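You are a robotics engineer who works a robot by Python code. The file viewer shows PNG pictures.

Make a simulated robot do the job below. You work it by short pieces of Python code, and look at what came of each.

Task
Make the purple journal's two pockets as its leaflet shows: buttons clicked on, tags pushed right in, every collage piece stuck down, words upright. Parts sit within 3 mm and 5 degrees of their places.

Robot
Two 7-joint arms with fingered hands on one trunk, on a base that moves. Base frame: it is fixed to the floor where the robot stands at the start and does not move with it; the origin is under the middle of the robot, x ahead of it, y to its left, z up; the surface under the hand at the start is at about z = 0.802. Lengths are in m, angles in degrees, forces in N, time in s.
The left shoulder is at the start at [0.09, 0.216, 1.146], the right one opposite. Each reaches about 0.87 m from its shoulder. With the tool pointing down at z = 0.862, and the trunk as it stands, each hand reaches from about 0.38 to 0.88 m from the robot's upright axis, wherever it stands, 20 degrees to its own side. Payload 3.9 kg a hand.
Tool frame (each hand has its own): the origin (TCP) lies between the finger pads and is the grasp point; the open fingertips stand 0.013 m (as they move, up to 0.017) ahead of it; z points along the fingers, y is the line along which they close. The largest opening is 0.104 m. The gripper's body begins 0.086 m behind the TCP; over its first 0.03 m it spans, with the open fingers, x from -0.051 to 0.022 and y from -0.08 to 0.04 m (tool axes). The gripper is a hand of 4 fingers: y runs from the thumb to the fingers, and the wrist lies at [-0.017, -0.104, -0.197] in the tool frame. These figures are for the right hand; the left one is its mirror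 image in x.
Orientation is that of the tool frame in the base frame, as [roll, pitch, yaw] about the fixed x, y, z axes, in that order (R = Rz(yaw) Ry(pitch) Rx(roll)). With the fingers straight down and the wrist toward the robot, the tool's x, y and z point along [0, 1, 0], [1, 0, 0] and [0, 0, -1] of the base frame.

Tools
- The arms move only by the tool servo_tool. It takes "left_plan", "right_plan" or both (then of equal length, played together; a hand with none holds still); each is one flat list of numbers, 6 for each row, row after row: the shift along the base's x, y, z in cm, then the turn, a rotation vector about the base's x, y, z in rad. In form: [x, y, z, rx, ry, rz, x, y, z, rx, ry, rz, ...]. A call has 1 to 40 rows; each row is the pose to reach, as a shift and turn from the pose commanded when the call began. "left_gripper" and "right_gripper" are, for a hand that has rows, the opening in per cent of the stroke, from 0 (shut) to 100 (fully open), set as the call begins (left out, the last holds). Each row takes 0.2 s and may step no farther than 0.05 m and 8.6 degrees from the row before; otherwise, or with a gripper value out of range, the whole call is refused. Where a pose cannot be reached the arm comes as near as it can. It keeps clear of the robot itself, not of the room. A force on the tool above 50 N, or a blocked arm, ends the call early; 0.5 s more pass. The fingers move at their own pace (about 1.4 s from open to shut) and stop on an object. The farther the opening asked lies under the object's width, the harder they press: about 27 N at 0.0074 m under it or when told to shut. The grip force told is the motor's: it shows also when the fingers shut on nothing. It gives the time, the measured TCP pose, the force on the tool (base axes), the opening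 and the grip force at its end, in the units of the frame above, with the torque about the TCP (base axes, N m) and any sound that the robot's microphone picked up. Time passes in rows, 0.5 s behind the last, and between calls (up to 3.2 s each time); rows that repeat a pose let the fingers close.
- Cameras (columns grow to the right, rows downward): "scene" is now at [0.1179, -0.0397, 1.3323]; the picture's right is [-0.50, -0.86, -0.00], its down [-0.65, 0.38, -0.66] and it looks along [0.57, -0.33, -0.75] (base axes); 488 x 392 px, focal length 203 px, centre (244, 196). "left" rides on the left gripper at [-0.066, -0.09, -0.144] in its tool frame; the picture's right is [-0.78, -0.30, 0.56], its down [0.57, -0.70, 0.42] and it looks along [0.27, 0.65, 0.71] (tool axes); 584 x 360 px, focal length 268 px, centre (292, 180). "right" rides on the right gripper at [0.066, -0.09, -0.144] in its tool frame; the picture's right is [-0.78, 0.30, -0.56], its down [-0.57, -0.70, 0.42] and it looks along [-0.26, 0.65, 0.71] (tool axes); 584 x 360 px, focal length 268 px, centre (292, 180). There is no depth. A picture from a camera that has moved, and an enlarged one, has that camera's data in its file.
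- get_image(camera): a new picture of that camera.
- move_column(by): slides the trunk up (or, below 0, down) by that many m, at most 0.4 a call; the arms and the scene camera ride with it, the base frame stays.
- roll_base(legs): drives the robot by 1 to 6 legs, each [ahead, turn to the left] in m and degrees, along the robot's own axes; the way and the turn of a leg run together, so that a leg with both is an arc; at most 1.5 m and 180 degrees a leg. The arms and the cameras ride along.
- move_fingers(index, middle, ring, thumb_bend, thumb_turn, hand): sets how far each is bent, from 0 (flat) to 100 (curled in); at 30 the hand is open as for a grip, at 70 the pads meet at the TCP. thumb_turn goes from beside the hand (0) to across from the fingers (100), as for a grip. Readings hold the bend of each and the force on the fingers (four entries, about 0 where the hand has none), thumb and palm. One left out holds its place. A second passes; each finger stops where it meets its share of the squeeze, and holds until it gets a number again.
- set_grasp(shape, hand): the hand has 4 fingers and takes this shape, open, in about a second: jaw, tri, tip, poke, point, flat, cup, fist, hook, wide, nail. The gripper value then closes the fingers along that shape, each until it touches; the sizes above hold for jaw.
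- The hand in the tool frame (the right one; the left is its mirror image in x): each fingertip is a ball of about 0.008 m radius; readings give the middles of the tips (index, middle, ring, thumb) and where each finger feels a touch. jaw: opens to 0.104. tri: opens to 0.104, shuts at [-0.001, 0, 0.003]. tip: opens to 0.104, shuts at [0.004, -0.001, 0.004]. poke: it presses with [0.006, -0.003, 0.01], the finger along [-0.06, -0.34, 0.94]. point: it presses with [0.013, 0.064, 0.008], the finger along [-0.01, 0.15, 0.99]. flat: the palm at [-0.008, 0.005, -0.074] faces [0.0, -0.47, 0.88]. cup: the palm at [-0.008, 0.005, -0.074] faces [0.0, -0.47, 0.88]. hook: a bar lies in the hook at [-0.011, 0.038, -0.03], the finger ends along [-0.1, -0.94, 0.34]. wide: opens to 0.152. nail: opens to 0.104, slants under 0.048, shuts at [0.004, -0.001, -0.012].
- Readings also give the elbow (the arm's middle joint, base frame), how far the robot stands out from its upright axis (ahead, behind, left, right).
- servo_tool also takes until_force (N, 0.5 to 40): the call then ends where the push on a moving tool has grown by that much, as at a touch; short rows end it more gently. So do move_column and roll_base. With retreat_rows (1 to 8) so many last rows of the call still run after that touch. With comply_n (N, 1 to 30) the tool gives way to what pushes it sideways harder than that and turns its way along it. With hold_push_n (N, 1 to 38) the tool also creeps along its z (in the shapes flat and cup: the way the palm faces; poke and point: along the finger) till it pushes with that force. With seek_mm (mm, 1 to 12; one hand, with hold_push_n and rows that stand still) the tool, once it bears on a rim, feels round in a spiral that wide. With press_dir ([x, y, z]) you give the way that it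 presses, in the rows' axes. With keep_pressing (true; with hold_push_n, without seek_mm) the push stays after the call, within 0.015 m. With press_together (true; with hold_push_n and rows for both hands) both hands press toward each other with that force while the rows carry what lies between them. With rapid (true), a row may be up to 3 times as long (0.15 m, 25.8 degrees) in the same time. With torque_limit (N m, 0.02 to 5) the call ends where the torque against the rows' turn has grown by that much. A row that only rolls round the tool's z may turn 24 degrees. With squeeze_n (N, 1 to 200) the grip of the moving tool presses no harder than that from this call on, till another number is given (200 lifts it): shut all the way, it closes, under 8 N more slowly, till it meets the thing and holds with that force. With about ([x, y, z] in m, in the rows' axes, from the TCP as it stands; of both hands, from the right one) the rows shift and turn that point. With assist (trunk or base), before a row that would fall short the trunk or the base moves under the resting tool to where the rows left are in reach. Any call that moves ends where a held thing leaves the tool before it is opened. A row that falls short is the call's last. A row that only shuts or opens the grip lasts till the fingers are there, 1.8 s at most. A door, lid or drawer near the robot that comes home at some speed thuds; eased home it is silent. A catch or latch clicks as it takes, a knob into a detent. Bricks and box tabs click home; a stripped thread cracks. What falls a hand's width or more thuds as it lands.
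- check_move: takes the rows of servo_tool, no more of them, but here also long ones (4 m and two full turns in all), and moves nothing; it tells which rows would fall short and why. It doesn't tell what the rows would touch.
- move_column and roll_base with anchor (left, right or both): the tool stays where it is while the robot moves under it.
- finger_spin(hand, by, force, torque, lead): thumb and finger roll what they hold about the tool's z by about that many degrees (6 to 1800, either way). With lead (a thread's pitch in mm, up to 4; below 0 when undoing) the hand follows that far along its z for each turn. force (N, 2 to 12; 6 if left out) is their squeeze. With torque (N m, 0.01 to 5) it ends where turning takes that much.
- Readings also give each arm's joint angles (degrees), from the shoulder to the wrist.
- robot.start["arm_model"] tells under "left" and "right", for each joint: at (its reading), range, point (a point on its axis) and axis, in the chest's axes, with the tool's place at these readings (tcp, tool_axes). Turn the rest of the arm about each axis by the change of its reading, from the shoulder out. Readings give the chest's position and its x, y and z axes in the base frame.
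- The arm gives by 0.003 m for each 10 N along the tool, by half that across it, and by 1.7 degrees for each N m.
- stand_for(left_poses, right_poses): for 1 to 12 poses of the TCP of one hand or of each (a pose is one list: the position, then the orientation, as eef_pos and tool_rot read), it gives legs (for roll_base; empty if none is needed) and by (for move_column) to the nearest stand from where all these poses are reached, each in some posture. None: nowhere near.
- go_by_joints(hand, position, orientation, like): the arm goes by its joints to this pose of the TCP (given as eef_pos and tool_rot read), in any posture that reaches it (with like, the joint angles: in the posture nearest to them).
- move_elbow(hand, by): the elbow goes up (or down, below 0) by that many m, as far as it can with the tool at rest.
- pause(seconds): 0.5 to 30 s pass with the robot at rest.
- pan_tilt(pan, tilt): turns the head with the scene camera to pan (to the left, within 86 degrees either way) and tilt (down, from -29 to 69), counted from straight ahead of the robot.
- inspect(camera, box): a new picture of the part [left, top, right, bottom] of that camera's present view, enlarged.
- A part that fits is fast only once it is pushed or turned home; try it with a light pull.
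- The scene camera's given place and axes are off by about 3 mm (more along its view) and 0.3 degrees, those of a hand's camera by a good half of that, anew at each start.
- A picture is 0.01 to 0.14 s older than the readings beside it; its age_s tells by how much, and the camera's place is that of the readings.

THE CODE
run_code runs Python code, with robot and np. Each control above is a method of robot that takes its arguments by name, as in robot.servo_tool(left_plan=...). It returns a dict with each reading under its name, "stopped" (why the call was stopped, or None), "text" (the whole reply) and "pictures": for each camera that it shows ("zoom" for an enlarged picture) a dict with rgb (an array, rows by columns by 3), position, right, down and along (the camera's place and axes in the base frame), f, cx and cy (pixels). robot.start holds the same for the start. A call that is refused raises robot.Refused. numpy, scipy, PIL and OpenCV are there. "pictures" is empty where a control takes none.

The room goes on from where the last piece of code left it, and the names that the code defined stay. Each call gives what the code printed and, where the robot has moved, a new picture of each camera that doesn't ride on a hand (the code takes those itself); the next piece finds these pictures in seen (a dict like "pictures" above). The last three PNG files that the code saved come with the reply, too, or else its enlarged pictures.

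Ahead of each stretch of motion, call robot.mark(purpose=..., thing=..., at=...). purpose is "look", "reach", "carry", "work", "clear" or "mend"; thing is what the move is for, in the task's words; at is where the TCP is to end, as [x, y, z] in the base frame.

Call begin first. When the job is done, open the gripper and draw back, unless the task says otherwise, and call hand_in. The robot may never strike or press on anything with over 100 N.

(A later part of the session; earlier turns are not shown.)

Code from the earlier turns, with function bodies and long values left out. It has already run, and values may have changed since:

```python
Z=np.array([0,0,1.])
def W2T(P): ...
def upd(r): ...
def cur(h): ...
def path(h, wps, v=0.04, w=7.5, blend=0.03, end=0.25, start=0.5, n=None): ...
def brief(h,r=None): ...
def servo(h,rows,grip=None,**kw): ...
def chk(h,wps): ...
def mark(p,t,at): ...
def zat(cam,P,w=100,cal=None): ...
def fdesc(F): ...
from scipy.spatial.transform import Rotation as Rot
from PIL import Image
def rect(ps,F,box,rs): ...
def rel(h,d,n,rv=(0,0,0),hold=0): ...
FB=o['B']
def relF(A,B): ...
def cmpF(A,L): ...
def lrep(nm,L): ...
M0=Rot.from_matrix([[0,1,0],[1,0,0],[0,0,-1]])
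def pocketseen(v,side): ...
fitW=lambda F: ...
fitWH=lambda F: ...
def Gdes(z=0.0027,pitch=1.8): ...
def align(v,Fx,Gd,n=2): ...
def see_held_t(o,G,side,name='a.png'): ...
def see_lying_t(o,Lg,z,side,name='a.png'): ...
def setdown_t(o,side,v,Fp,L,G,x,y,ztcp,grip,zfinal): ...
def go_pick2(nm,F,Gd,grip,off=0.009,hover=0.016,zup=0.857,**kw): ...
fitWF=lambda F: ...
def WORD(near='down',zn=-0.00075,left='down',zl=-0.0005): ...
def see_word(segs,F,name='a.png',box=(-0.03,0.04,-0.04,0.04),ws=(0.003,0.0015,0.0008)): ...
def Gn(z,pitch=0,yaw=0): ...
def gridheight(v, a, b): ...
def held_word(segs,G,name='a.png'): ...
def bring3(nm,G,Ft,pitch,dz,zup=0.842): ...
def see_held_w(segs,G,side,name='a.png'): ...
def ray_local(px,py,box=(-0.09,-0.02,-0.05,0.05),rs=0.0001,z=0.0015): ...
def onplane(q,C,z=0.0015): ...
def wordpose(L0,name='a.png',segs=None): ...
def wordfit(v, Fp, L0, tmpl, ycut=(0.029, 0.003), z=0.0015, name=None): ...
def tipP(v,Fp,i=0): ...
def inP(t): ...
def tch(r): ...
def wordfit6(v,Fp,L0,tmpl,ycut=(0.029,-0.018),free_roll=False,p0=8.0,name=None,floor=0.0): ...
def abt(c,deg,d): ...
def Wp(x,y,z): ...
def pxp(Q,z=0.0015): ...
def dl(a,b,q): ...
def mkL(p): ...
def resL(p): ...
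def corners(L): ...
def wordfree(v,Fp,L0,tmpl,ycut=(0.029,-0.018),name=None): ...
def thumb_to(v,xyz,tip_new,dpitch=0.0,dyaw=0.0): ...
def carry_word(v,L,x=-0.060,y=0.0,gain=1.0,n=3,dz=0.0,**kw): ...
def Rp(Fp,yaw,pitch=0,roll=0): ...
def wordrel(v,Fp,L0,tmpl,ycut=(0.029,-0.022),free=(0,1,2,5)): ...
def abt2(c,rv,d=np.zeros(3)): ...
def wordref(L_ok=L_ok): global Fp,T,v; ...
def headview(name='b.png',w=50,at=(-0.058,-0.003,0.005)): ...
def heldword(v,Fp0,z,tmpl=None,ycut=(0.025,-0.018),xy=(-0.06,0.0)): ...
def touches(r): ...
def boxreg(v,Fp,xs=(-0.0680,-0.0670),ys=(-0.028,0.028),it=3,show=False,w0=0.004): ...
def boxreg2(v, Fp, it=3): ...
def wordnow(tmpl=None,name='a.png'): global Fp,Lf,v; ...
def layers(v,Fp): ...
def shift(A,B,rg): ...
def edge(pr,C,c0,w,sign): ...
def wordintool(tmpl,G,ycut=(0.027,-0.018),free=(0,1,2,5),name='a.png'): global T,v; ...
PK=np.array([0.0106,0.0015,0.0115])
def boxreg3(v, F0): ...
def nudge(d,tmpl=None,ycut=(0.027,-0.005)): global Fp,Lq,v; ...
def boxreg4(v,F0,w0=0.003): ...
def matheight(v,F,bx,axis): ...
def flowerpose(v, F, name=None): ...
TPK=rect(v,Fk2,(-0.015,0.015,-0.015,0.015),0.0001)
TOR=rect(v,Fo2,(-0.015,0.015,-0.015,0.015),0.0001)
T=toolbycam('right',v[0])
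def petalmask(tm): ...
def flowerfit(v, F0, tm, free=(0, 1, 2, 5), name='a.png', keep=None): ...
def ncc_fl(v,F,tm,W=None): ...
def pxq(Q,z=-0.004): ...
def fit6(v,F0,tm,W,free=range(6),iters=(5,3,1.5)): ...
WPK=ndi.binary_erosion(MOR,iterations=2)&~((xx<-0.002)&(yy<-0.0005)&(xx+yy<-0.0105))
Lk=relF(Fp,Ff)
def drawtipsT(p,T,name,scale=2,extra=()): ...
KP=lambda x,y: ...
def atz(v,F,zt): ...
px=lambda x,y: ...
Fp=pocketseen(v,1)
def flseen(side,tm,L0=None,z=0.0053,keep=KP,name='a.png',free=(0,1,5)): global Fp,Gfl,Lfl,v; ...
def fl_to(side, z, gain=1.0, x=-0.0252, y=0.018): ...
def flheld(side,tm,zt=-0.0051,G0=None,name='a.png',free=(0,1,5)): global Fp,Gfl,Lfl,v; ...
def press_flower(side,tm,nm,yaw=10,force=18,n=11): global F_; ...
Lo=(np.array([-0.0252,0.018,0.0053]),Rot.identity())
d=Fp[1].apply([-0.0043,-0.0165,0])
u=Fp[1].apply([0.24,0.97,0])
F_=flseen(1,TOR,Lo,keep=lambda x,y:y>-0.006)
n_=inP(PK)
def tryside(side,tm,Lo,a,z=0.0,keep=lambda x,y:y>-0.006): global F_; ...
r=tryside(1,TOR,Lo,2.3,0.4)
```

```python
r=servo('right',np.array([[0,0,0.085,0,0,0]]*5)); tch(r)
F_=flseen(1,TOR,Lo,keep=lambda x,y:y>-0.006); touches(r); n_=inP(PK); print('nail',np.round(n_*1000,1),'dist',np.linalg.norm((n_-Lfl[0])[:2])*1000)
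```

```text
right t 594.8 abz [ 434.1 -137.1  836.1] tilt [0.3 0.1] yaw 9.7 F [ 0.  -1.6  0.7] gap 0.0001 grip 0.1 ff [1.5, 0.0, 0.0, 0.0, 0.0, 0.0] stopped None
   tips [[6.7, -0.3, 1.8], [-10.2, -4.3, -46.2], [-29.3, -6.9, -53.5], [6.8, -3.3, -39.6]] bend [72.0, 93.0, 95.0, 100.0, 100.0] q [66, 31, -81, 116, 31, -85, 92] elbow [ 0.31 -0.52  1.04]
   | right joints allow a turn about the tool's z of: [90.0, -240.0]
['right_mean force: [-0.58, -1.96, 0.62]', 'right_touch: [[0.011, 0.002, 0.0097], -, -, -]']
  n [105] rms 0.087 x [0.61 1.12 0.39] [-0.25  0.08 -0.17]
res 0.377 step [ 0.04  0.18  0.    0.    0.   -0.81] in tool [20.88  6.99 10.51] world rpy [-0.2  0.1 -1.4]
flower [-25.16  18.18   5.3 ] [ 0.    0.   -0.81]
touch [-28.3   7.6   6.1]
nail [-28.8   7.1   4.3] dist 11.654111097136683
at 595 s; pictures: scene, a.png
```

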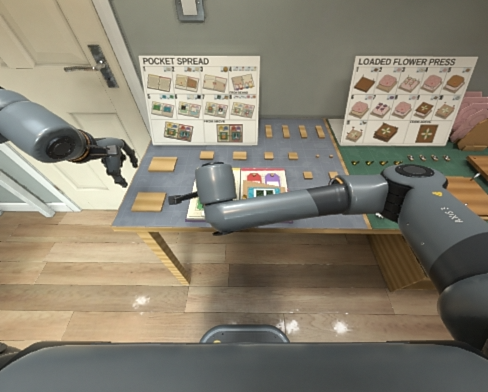

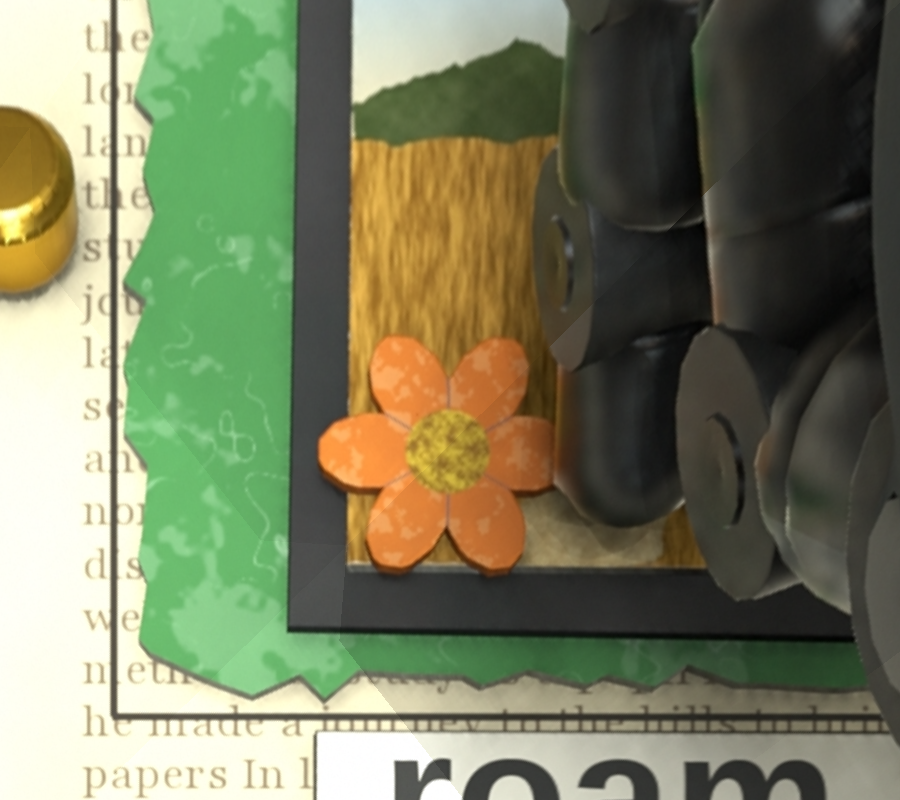

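```python
L_orange=Lfl
P,R=cur('right'); mark('clear','orange flower',P+0.018*Z-u*0.008)
r=servo('right',np.array([np.r_[-u[:2]*a/10,z/10,0,0,0] for a,z in ((1.5,0.3),(4,4),(7,12),(8,18))]))
F_=flseen(1,TOR,Lo,keep=None,name='c.png')
r=upd(robot.set_grasp(shape='tip',hand='right')); brief('right',r)
FpB=(FB[0].copy(),FB[1]); Rk=FpB[1]*Rot.from_euler('x',15,degrees=True)*Rot.from_euler('z',-12,degrees=True)*M0.inv()
MID=np.array([0.0043,-0.0005,0.0035])
Pg=FpB[0]+FpB[1].apply([0.033,-0.0856,-0.007])-Rk.apply(MID); pre=Pg+FpB[1].apply([0,-0.006,0.018]); print(np.round(W2T(Pg)*1000,1))
mark('mend','pink flower',Pg); chk('right',[(pre,Rk),(Pg,Rk)])
P,R=cur('right')
r=servo('right',path('right',[(np.r_[(0.1*P+0.9*pre)[:2],0.856],Rk),(pre,None)],v=0.035,blend=0.025,start=0.4,end=0.15),grip=28)
v=wordref(); Fp=pocketseen(v,-1); print(fdesc(Fp)); print('tips',np.round([tipP(v,Fp,i)*1000 for i in (0,3)],1).tolist())
p=zat('right',Wp(0.033,-0.08,0.0),w=130); drawtipsT(p,T,'b.png')
Image.fromarray(rect(v,(Fp[0]-0.004*Z,Fp[1]),(-0.02,0.09,-0.13,-0.02),0.00012)).save('a.png')
```

```text
right t 596.0 abz [ 431.8 -143.8  854.7] tilt [0.2 0.2] yaw 9.6 F [0.  0.6 0.6] gap 0.0001 grip 0.0 ff [0.0, 0.0, 0.0, 0.1, 0.0, 0.1] stopped None
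   tips [[6.6, 0.3, 2.5], [-10.2, -4.3, -46.2], [-29.3, -6.9, -53.5], [6.8, -3.3, -39.6]] bend [72.0, 93.0, 95.0, 100.0, 100.0] q [66, 33, -79, 119, 32, -87, 91] elbow [ 0.31 -0.53  1.04]
   | right joints allow a turn about the tool's z of: [80.0, -250.0]
  n [122] rms 0.084 x [-0.09  0.51  0.59] [-0.16  0.07 -0.23]
res 0.345 step [-0.01  0.11  0.    0.    0.   -0.64] in tool [27.33  9.74 28.45] world rpy [-0.2  0.1 -1.2]
flower [-25.21  18.11   5.3 ] [ 0.    0.   -0.64]
right t 596.9 abz [ 431.7 -143.7  854.5] tilt [0.3 0.2] yaw 9.6 F [ 0.6 -0.3  0.6] gap 0.0953 grip 0.1 ff [0.0, 0.0, 0.0, 0.1, 0.0, 0.0] stopped None
   tips [[11.8, 56.8, 2.6], [-10.2, -4.3, -46.2], [-29.3, -6.9, -53.5], [-0.9, -56.4, 1.6]] bend [32.0, 93.0, 95.0, 36.0, 98.0] q [66, 33, -79, 119, 32, -87, 91] elbow [ 0.31 -0.53  1.04]
[ 492.6 -383.1  815.4]
every row is in reach
right fingertips at the last pose, as now bent (base frame): [[0.493, -0.458, 0.812], [0.424, -0.47, 0.857], [0.415, -0.488, 0.86], [0.378, -0.429, 0.817]]
right t 599.6 abz [ 493.  -389.7  832.4] tilt [ 1.4 15.1] yaw -12.3 F [ 0.1  0.1 -0.6] gap 0.0264 grip 0.0 ff [0.0, 0.0, 0.1, 0.1, 0.1, 0.1] stopped None
   tips [[9.8, 21.4, 5.6], [-10.2, -4.3, -46.2], [-29.3, -6.9, -53.5], [0.0, -23.5, 3.0]] bend [59.0, 93.0, 95.0, 60.0, 100.0] q [44, 75, -66, 129, 34, -59, 96] elbow [ 0.17 -0.71  1.08]
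   | right joints allow a turn about the tool's z of: [90.0, -50.0]
  n [79] rms 0.11 x [ 1.2   1.11 -0.21] [-0.1   0.2  -0.62]
[ 461.62 -291.23  819.97   -0.02    0.11   -0.87]
tips [[56.6, -93.1, 8.4], [10.6, -94.4, 10.6]]
at 600 s; pictures: scene, c.png, b.png, a.png
```

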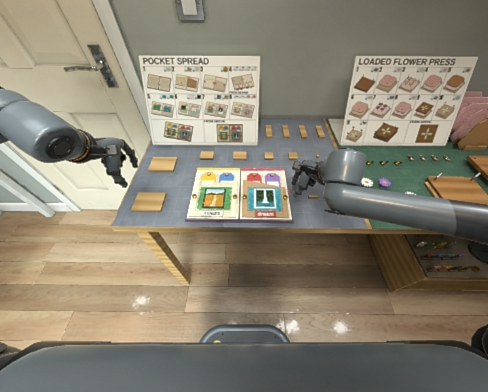

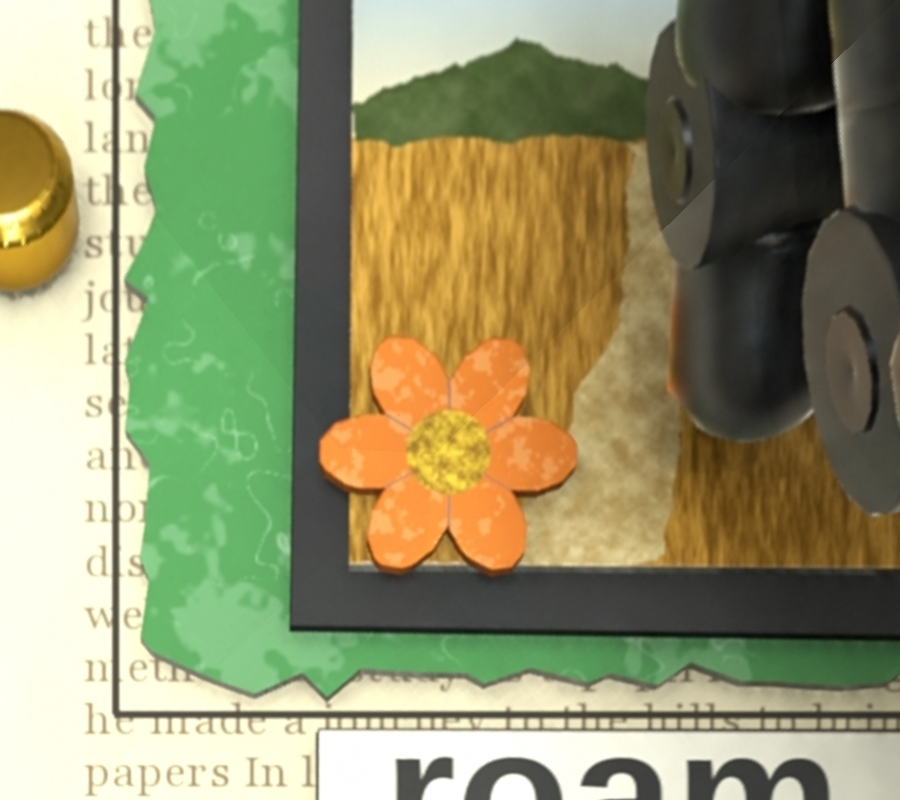

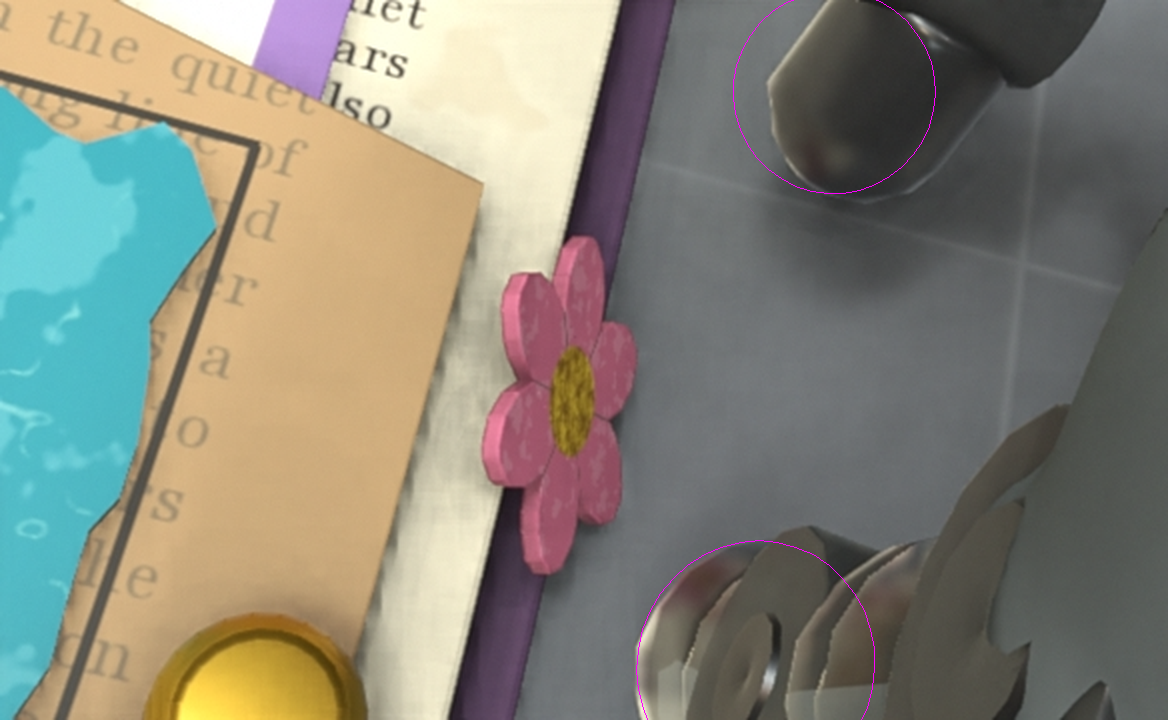

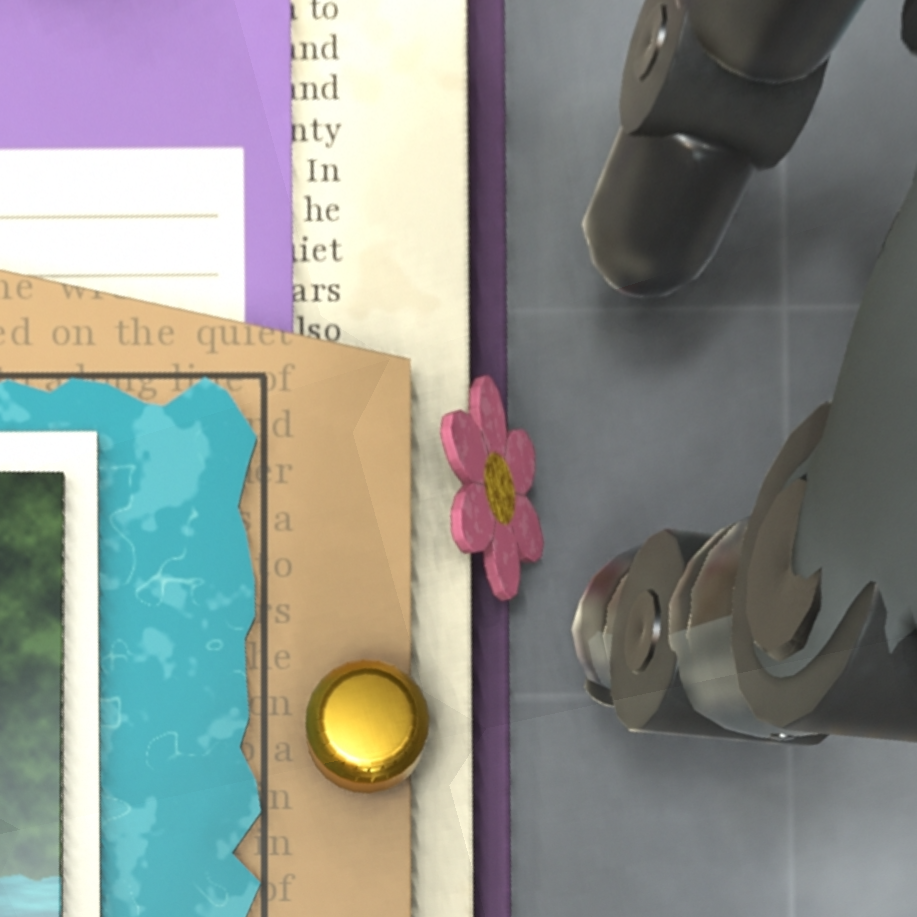

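```python
F0=cmpF(Fp,(np.array([0.0325,-0.080,-0.007]),Lk[1]))
Fk3=fit6(v,F0,TPK,WPK); lrep('free',relF(Fp,Fk3)); print(relF(Fp,Fk3)[1].apply([0,0,1]))
Fk4=fit6(v,F0,TPK,WPK,free=(0,1,3,4,5)); lrep('fixed depth',relF(Fp,Fk4)); print(relF(Fp,Fk4)[1].apply([0,0,1]))
print('cam',relF(Fp,(np.array(v[0]['position']),Rot.identity()))[0])
a=rect(v,Fk4,(-0.015,0.015,-0.015,0.015),0.0001)
Image.fromarray(np.hstack([a,TPK.astype(np.uint8)])).resize((1200,600),Image.LANCZOS).save('a.png')
headview('b.png',w=50,at=(0.03,-0.085,0.0))
```

```text
res 0.228 [-0.31 -0.17 -1.71 -1.42 -0.53  1.29]
free [ 33.21 -80.52  -8.51] [55.53 13.96 -9.06]
[ 0.00500738 -0.83568337  0.54918871]
res 0.232 [-0.31 -0.16  0.   -1.23 -0.37  1.4 ]
fixed depth [ 32.56 -80.34  -6.94] [55.78 13.96 -8.86]
[ 0.00668428 -0.83791202  0.54576438]
cam [-0.04038818 -0.05905273  0.17038117]
at 600 s; pictures: a.png, b.png
```

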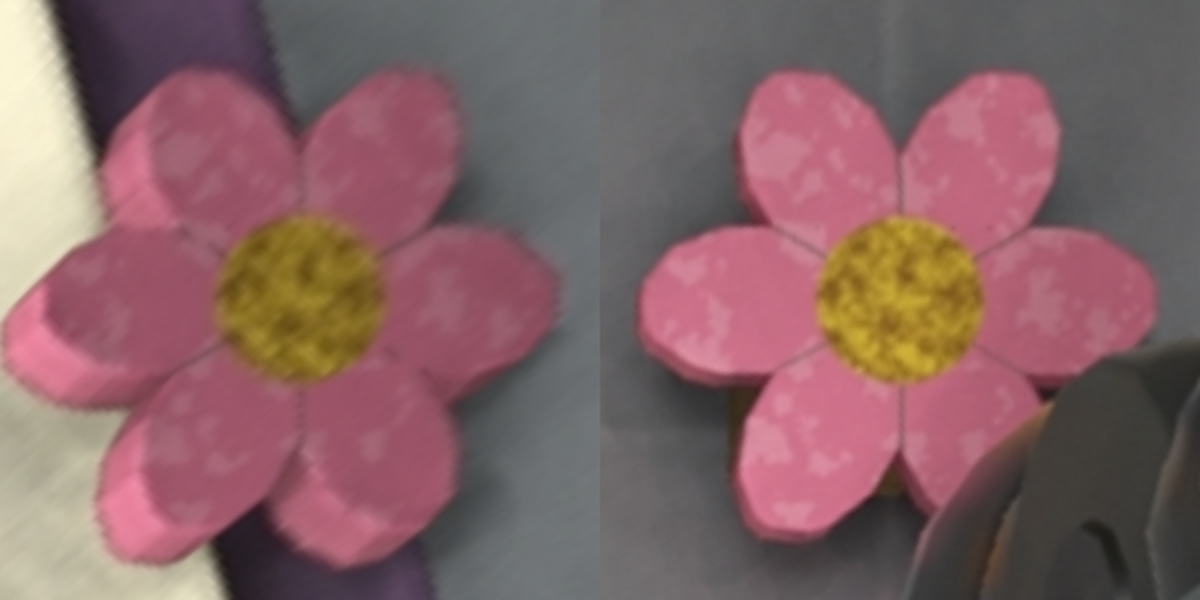

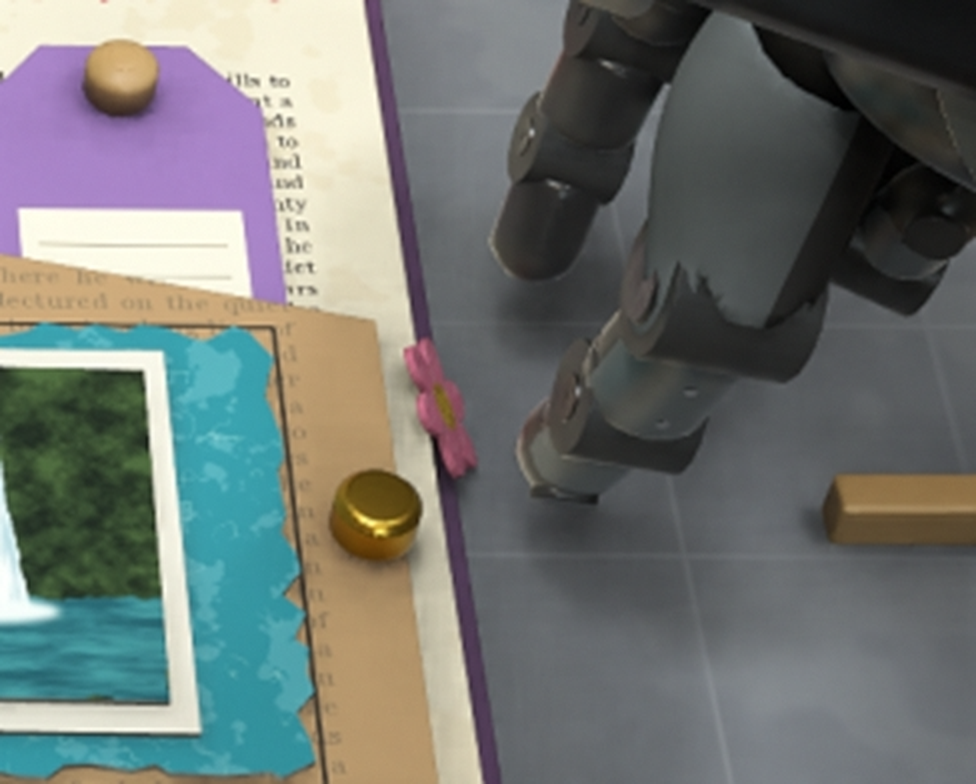

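```python
TI=np.array([0.0083,0.0214,0.0045]); TH=np.array([0.0,-0.0225,0.003]); MID=(TI+TH)/2
d=Wp(0.0328,-0.0855,-0.0074)-(T[0]+T[1].apply(MID)); dl_=Fp[1].inv().apply(d); print(np.round(dl_*1000,1))
rows=np.array([np.r_[Fp[1].apply([dl_[0]*min(1,2*k),dl_[1]*a,dl_[2]*k])*100,0,0,0] for a,k in ((0.12,0.25),(0.3,0.55),(0.52,0.8),(0.78,0.95),(1,1))])
r=servo('right',rows); tch(r)
v=wordref(); Fp=pocketseen(v,-1); print('tips',np.round([inP(t)*1000 for t in (TI,TH)],1).tolist(),np.round([tipP(v,Fp,i)*1000 for i in (0,3)],1).tolist())
p=zat('right',Wp(0.033,-0.08,-0.005),w=110); drawtipsT(p,T,'b.png')
Image.fromarray(rect(v,(Fp[0]-0.0074*Z,Fp[1]),(-0.01,0.075,-0.12,-0.035),0.0001)).save('a.png')
headview('c.png',w=40,at=(0.03,-0.085,-0.005))
```

```text
[ -1.2   9.2 -17.2]
right t 600.9 abz [ 492.8 -380.5  815.3] tilt [ 1.2 15. ] yaw -12.4 F [ 0.2 -0.5  2.2] gap 0.0266 grip 0.1 ff [0.9, 0.0, 0.0, 0.1, 0.6, 0.0] stopped None
   tips [[9.3, 20.9, 4.4], [-10.2, -4.3, -46.2], [-29.3, -6.9, -53.5], [0.0, -23.5, 3.0]] bend [59.0, 93.0, 95.0, 60.0, 100.0] q [43, 72, -67, 127, 31, -60, 98] elbow [ 0.18 -0.7   1.07]
   | right joints allow a turn about the tool's z of: [90.0, -50.0]
['right_touch: [[0.0109, 0.0219, 0.0134], -, -, [0.0009, -0.0273, 0.0133]]']
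  n [79] rms 0.114 x [ 1.43  1.28 -0.52] [-0.04  0.06 -0.66]
tips [[56.0, -86.0, -7.1], [11.3, -85.8, -5.7]] [[55.7, -85.0, -6.8], [10.4, -85.6, -5.6]]
at 601 s; pictures: scene, b.png, a.png, c.png
```

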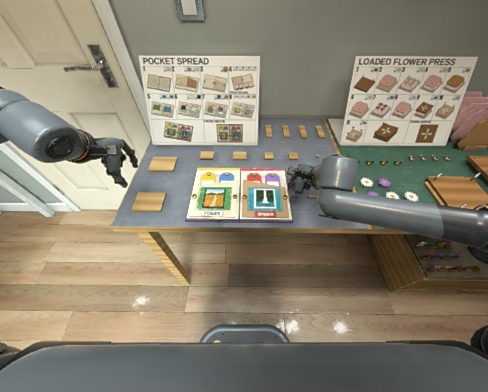

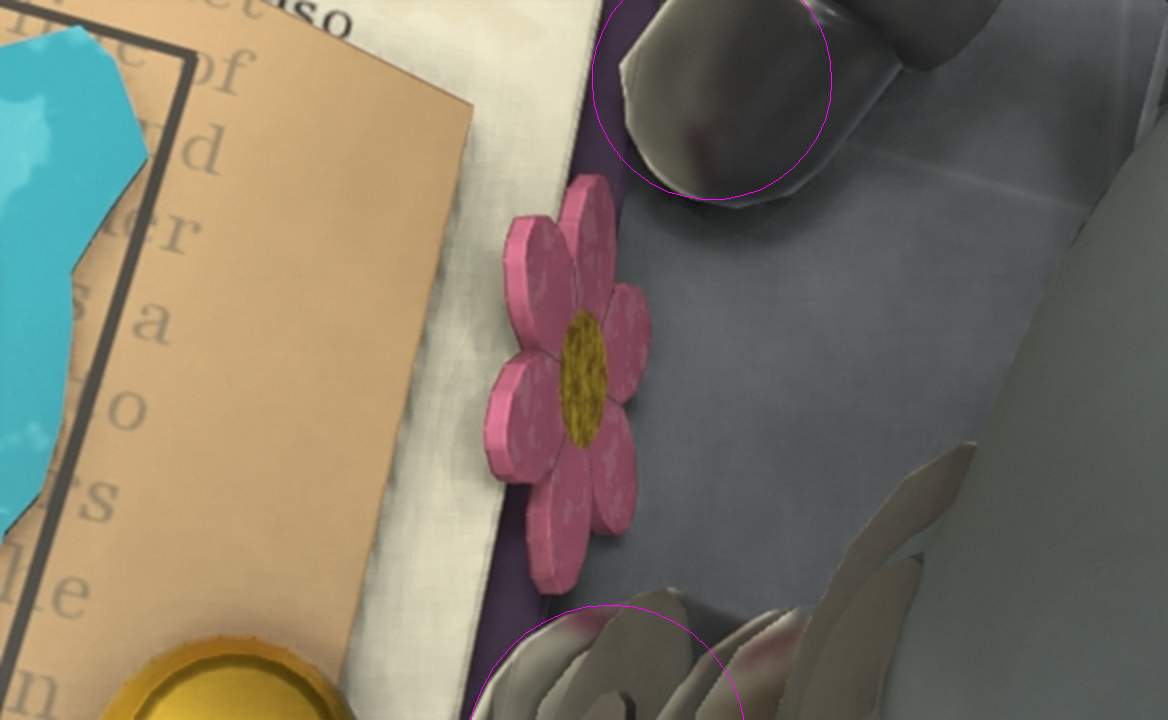

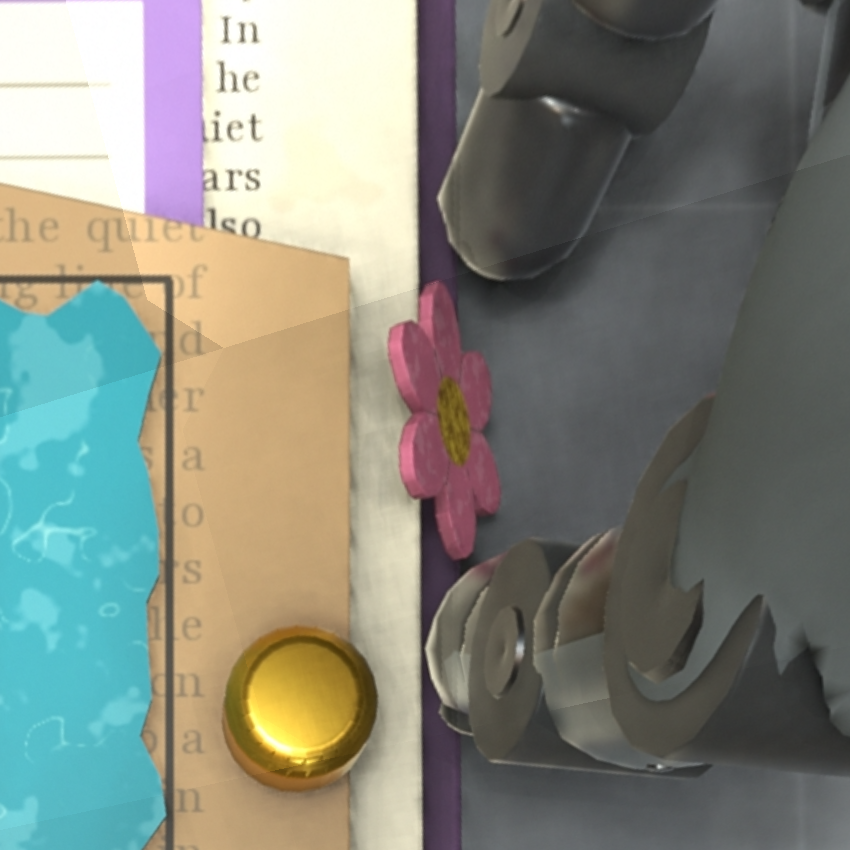

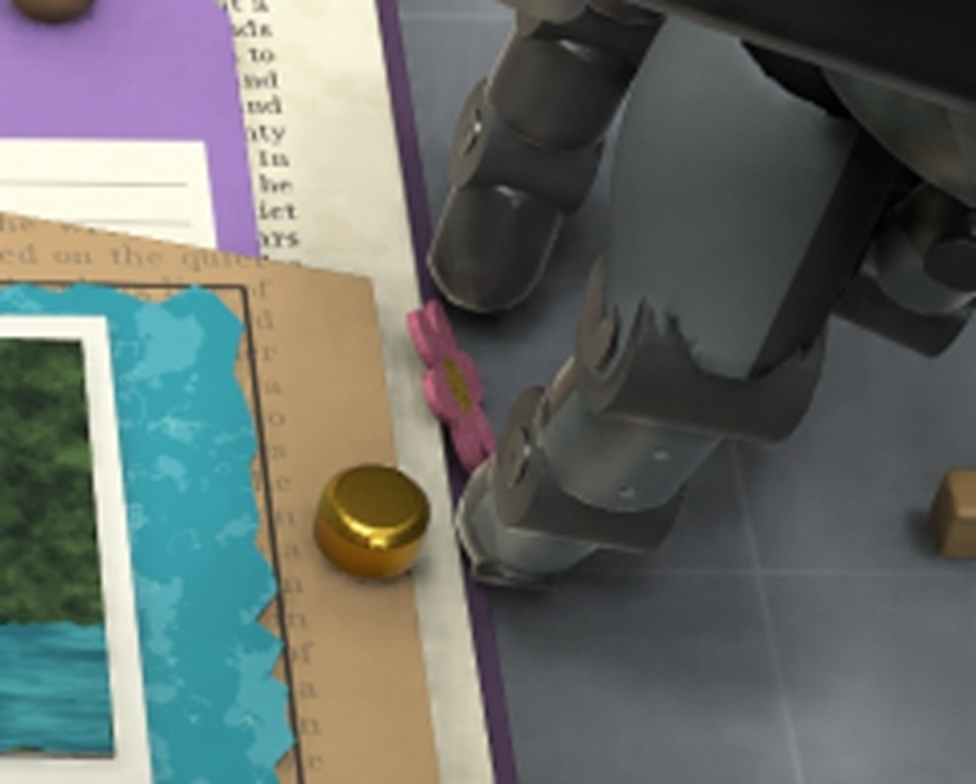

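```python
Lk=relF(Fp,Fk4); ex,ey=Fp[1].apply([1,0,0]),Fp[1].apply([0,1,0])
r=servo('right',rel('right',Fp[1].apply([-0.0005,0.0012,0.0002]),1,hold=1)); tch(r)
v=wordref(); Fp=pocketseen(v,-1); tp=np.array([inP(t)*1000 for t in (TI,TH)]); print('tips',np.round(tp,1).tolist())
Image.fromarray(rect(v,(Fp[0]-0.0074*Z,Fp[1]),(-0.01,0.075,-0.12,-0.035),0.0001)).save('c.png')
```

```text
right t 601.3 abz [ 491.9 -380.7  816.4] tilt [ 1.3 15.1] yaw -12.3 F [-0.4  0.4  0.8] gap 0.0268 grip 0.1 ff [0.9, 0.0, 0.0, 0.0, 0.0, 0.0] stopped None
   tips [[9.3, 20.9, 4.4], [-10.2, -4.3, -46.2], [-29.3, -6.9, -53.5], [0.0, -23.5, 3.0]] bend [59.0, 93.0, 95.0, 60.0, 100.0] q [43, 72, -67, 127, 31, -60, 98] elbow [ 0.18 -0.7   1.07]
   | right joints allow a turn about the tool's z of: [90.0, -50.0]
['right_touch: [[0.0098, 0.0228, 0.0133], -, -, -]']
  n [81] rms 0.114 x [0.84 1.08 0.45] [-0.13  0.15 -0.61]
tips [[55.0, -85.1, -7.1], [10.4, -84.9, -5.6]]
at 601 s; pictures: scene, c.png
```

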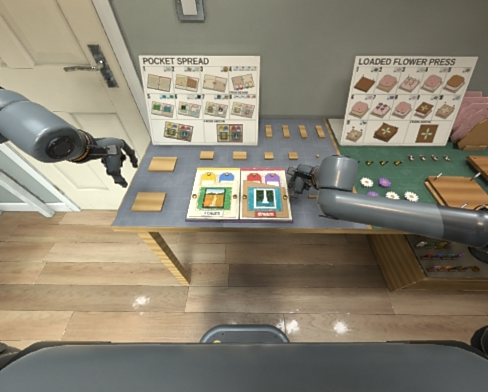

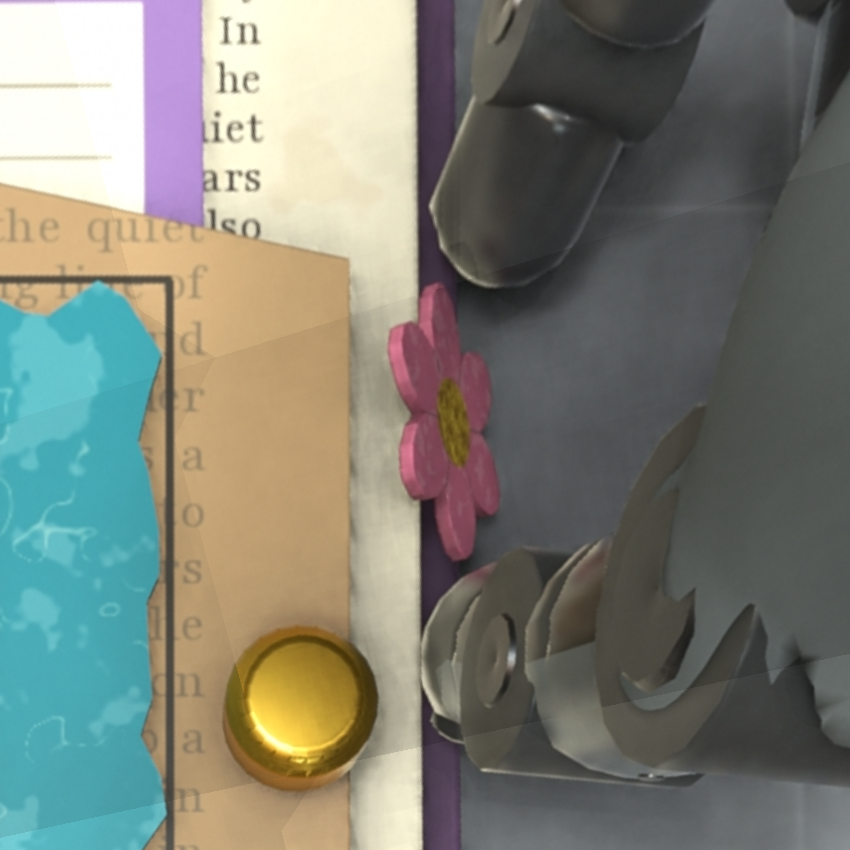

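```python
c=T[1].apply(MID); dd=Fp[1].apply([0.013,-0.028,0]); mark('mend','pink flower',cur('right')[0]+dd)
rows=[np.zeros(6)]*2+[abt2(c,-np.radians(15)*k*ex,Fp[1].apply([0.013*kx,-0.028*ky,z])) for k,kx,ky,z in ((0,0.02,0.1,0.002),(0.3,0.35,0.42,0.003),(0.7,0.75,0.8,0.002),(1,1,1,0.0005))]
r=servo('right',np.array(rows),grip=0,squeeze_n=2); tch(r)
v=wordref(); p=zat('right',T[0]+T[1].apply([0.008,0,0.005]),w=140); drawtipsT(p,T,'b.png')
Fp=pocketseen(v,-1); print('tips',np.round([tipP(v,Fp,i)*1000 for i in (0,3)],1).tolist())
headview('c.png',w=45,at=(0.04,-0.095,-0.005))
```

```text
right t 602.8 abz [ 494.  -388.7  817.5] tilt [ 0.9 11.5] yaw -12.3 F [-0.4 -1.   0.4] gap 0.0001 grip 2.4 ff [0.1, 0.0, 0.1, 0.1, 0.1, 0.0] stopped stopped in row 6 (right hand): the held thing left the tool; the commanded pose is now the measured one
   tips [[7.2, 6.0, 4.8], [-10.2, -4.3, -46.2], [-29.3, -6.9, -53.5], [0.5, -8.3, 3.1]] bend [70.0, 93.0, 95.0, 71.0, 100.0] q [44, 72, -68, 127, 31, -63, 96] elbow [ 0.18 -0.7   1.07]
   | right joints allow a turn about the tool's z of: [90.0, -50.0]
   | stopped in row 6 (right hand): the held thing left the tool; the commanded pose is now the measured one
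[]
  n [73] rms 0.107 x [-1.13  0.2   0.28] [-0.1   0.24 -0.68]
tips [[42.1, -92.7, -6.0], [26.7, -96.7, -5.1]]
at 603 s; pictures: scene, b.png, c.png
```

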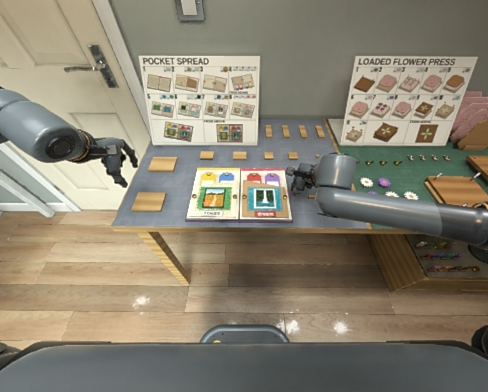

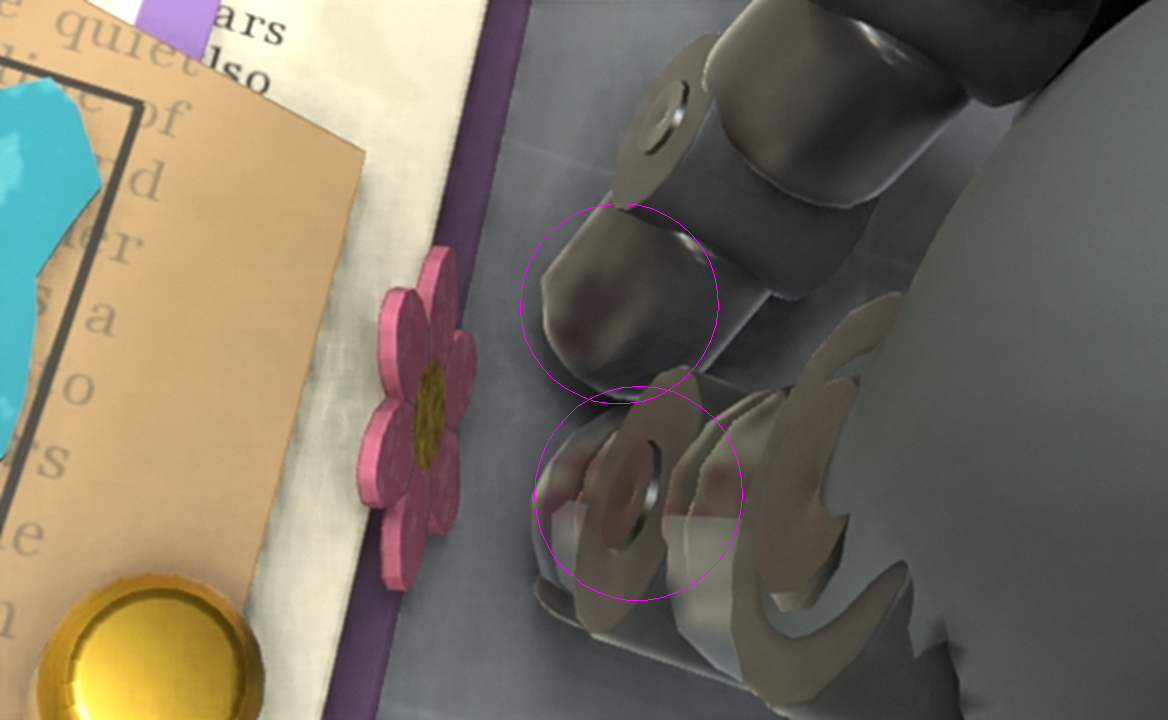

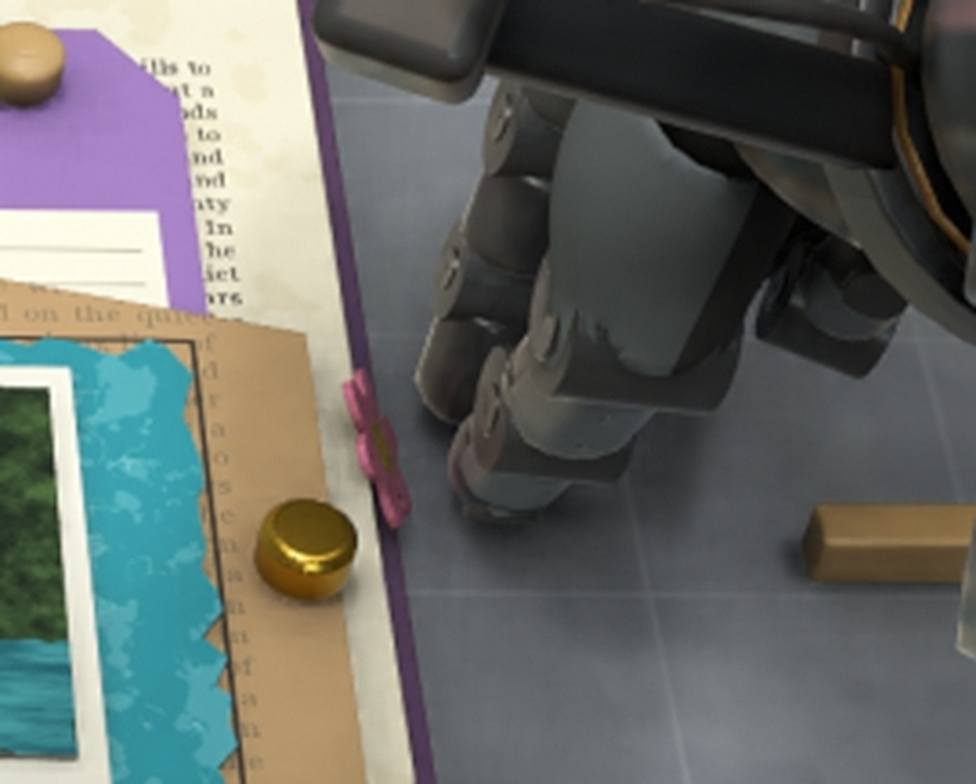

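```python
best=None
for dth in (4,8,12):
    F0=cmpF(Fp,(np.array([0.0325,-0.0790,-0.0062]),Rot.from_euler('x',dth,degrees=True)*Lk[1]))
    Fk5=fit6(v,F0,TPK,WPK,free=(0,1,3,4,5)); L5=relF(Fp,Fk5); n5=L5[1].apply([0,0,1]); lrep(str(dth),L5); print(n5,np.degrees(np.arccos(n5[2])))
Image.fromarray(rect(v,(Fp[0]+0.004*Z,Fp[1]),(0.01,0.055,-0.1,-0.055),0.00005)).save('a.png')
a=rect(v,Fk5,(-0.015,0.015,-0.015,0.015),0.0001)
Image.fromarray(np.hstack([a,TPK.astype(np.uint8)])).resize((1200,600),Image.LANCZOS).save('b.png')
```

```text
res 0.341 [-2.14  3.08  0.    0.67  0.17  2.96]
4 [ 29.12 -79.89  -7.57] [60.84 12.18 -6.15]
[ 0.00871854 -0.87923708  0.47630467] 61.55566886332348
res 0.341 [-2.14  3.08  0.   -3.22 -0.78  2.96]
8 [ 29.12 -79.89  -7.57] [60.84 12.18 -6.15]
[ 0.0086965  -0.87923386  0.47631102] 61.55525545326561
res 0.341 [-2.14  3.08  0.   -7.11 -1.71  3.  ]
12 [ 29.12 -79.89  -7.57] [60.84 12.18 -6.15]
[ 0.00872465 -0.87923914  0.47630076] 61.55592368029303
at 603 s; pictures: a.png, b.png
```

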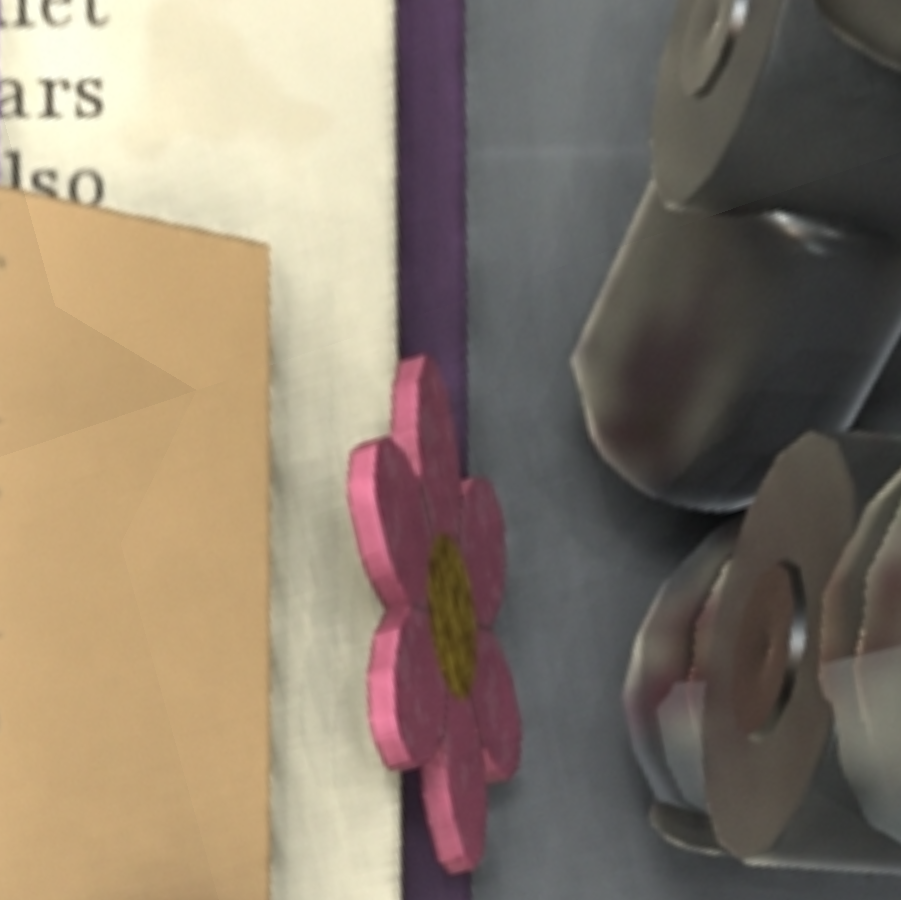

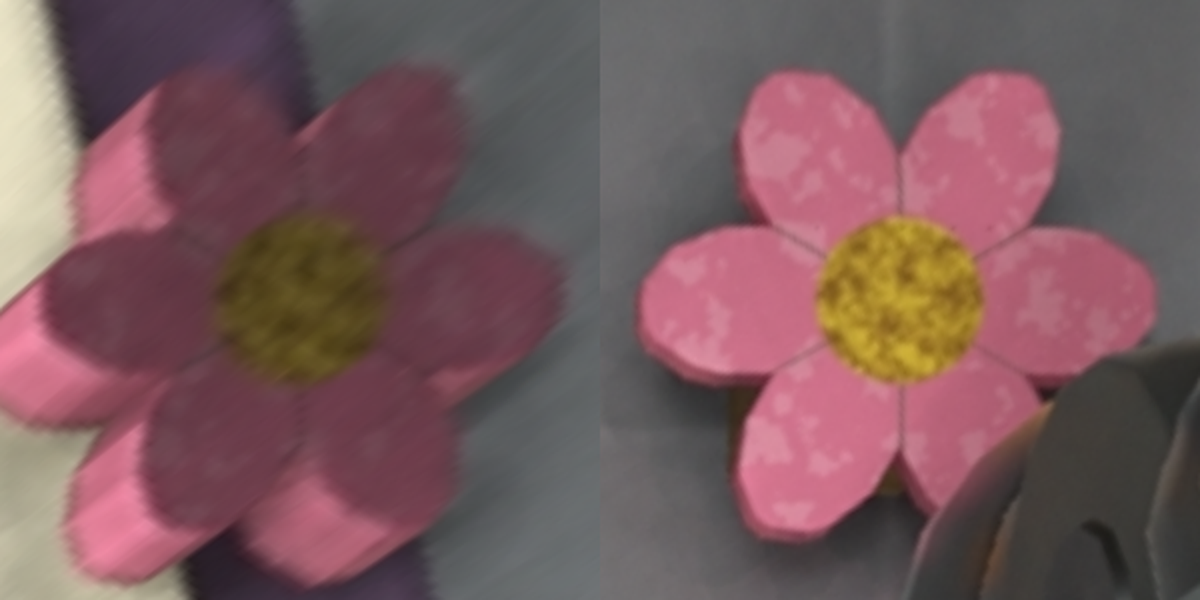

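```python
Lk=(np.array([0.0287,-0.0797,-0.0066]),L5[1]); PL=np.array([0.0095,0.0178,-0.004])
Rn=Rp(Fp,0); Pn=Wp(0.0287,-0.0754,0.0085)-Rn.apply(PL); mark('mend','pink flower',Pn-0.012*Z)
P,R=cur('right'); off=P-T[0]
up=Pn+0.019*Z+off-0.006*ey
r=servo('right',path('right',[(P+0.014*Z,None),(up,Rn*T[1].inv()*R)],v=0.03,blend=0.008,start=0.4,end=0.3),grip=60,squeeze_n=200)
r=upd(robot.set_grasp(shape='nail',hand='right')); brief('right',r)
v=wordref(); Fp=pocketseen(v,-1); d=Wp(0.0287,-0.0754,0.0085)-(T[0]+T[1].apply(PL)); print(np.round(W2T(d)*1000,1))
r=servo('right',np.array([np.r_[d[:2]*100*min(1,k*2+0.1),d[2]*100*k,0,0,0] for k in (0.03,0.1,0.25,0.45,0.68,0.88,1.0)]),grip=28)
v=wordref(); Fp=pocketseen(v,-1); print('plate',np.round(inP(PL)*1000,1),'tips',np.round([tipP(v,Fp,i)*1000 for i in (0,3)],1).tolist())
p=zat('right',Wp(0.029,-0.078,0.0),w=110); drawtipsT(p,T,'b.png')
headview('c.png',w=40,at=(0.025,-0.078,0.0))
```

```text
right t 604.1 abz [ 470.4 -380.1  843.9] tilt [-0.   0.1] yaw -1.0 F [0.8 0.9 0.6] gap 0.0624 grip 0.1 ff [0.1, 0.0, 0.0, 0.1, 0.1, 0.0] stopped None
   tips [[10.3, 37.8, 4.2], [-10.2, -4.3, -46.2], [-29.3, -6.9, -53.5], [-0.3, -40.5, 2.9]] bend [46.0, 93.0, 95.0, 46.0, 100.0] q [50, 73, -70, 133, 32, -71, 84] elbow [ 0.19 -0.7   1.08]
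   | right joints allow a turn about the tool's z of: [90.0, -240.0]
right t 605.0 abz [ 470.7 -380.1  844.1] tilt [-0.   0.2] yaw -1.1 F [ 0.1 -0.1 -0.1] gap 0.1024 grip 0.2 ff [0.0, 0.0, 0.1, 0.1, 0.0, 0.1] stopped None
   tips [[11.9, 56.7, 3.5], [-10.2, -4.3, -46.2], [-29.3, -6.9, -53.5], [0.3, -60.1, 0.3]] bend [31.0, 93.0, 95.0, 30.0, 98.0] q [50, 73, -70, 133, 32, -70, 84] elbow [ 0.19 -0.7   1.08]
  n [137] rms 0.094 x [ 0.1   1.13 -0.31] [-0.03 -0.05 -0.63]
[ -0.5   6.  -19.8]
right t 606.9 abz [ 469.2 -374.2  824.2] tilt [-0.   0.2] yaw -1.0 F [ 0.2 -0.1 -0.1] gap 0.0304 grip 0.0 ff [0.0, 0.1, 0.0, 0.0, 0.1, 0.0] stopped None
   tips [[8.3, 20.8, -11.5], [-10.2, -4.3, -46.2], [-29.3, -6.9, -53.5], [1.8, -24.1, -14.2]] bend [71.0, 93.0, 95.0, 50.0, 100.0] q [49, 70, -73, 131, 29, -70, 86] elbow [ 0.2  -0.69  1.08]
   | right joints allow a turn about the tool's z of: [90.0, -240.0]
  n [141] rms 0.094 x [ 0.13  2.22 -1.08] [-0.02  0.02 -0.56]
plate [ 28.8 -74.9   8.2] tips [[31.8, -76.1, 15.7], [-13.1, -82.4, 18.5]]
at 607 s; pictures: scene, b.png, c.png
```

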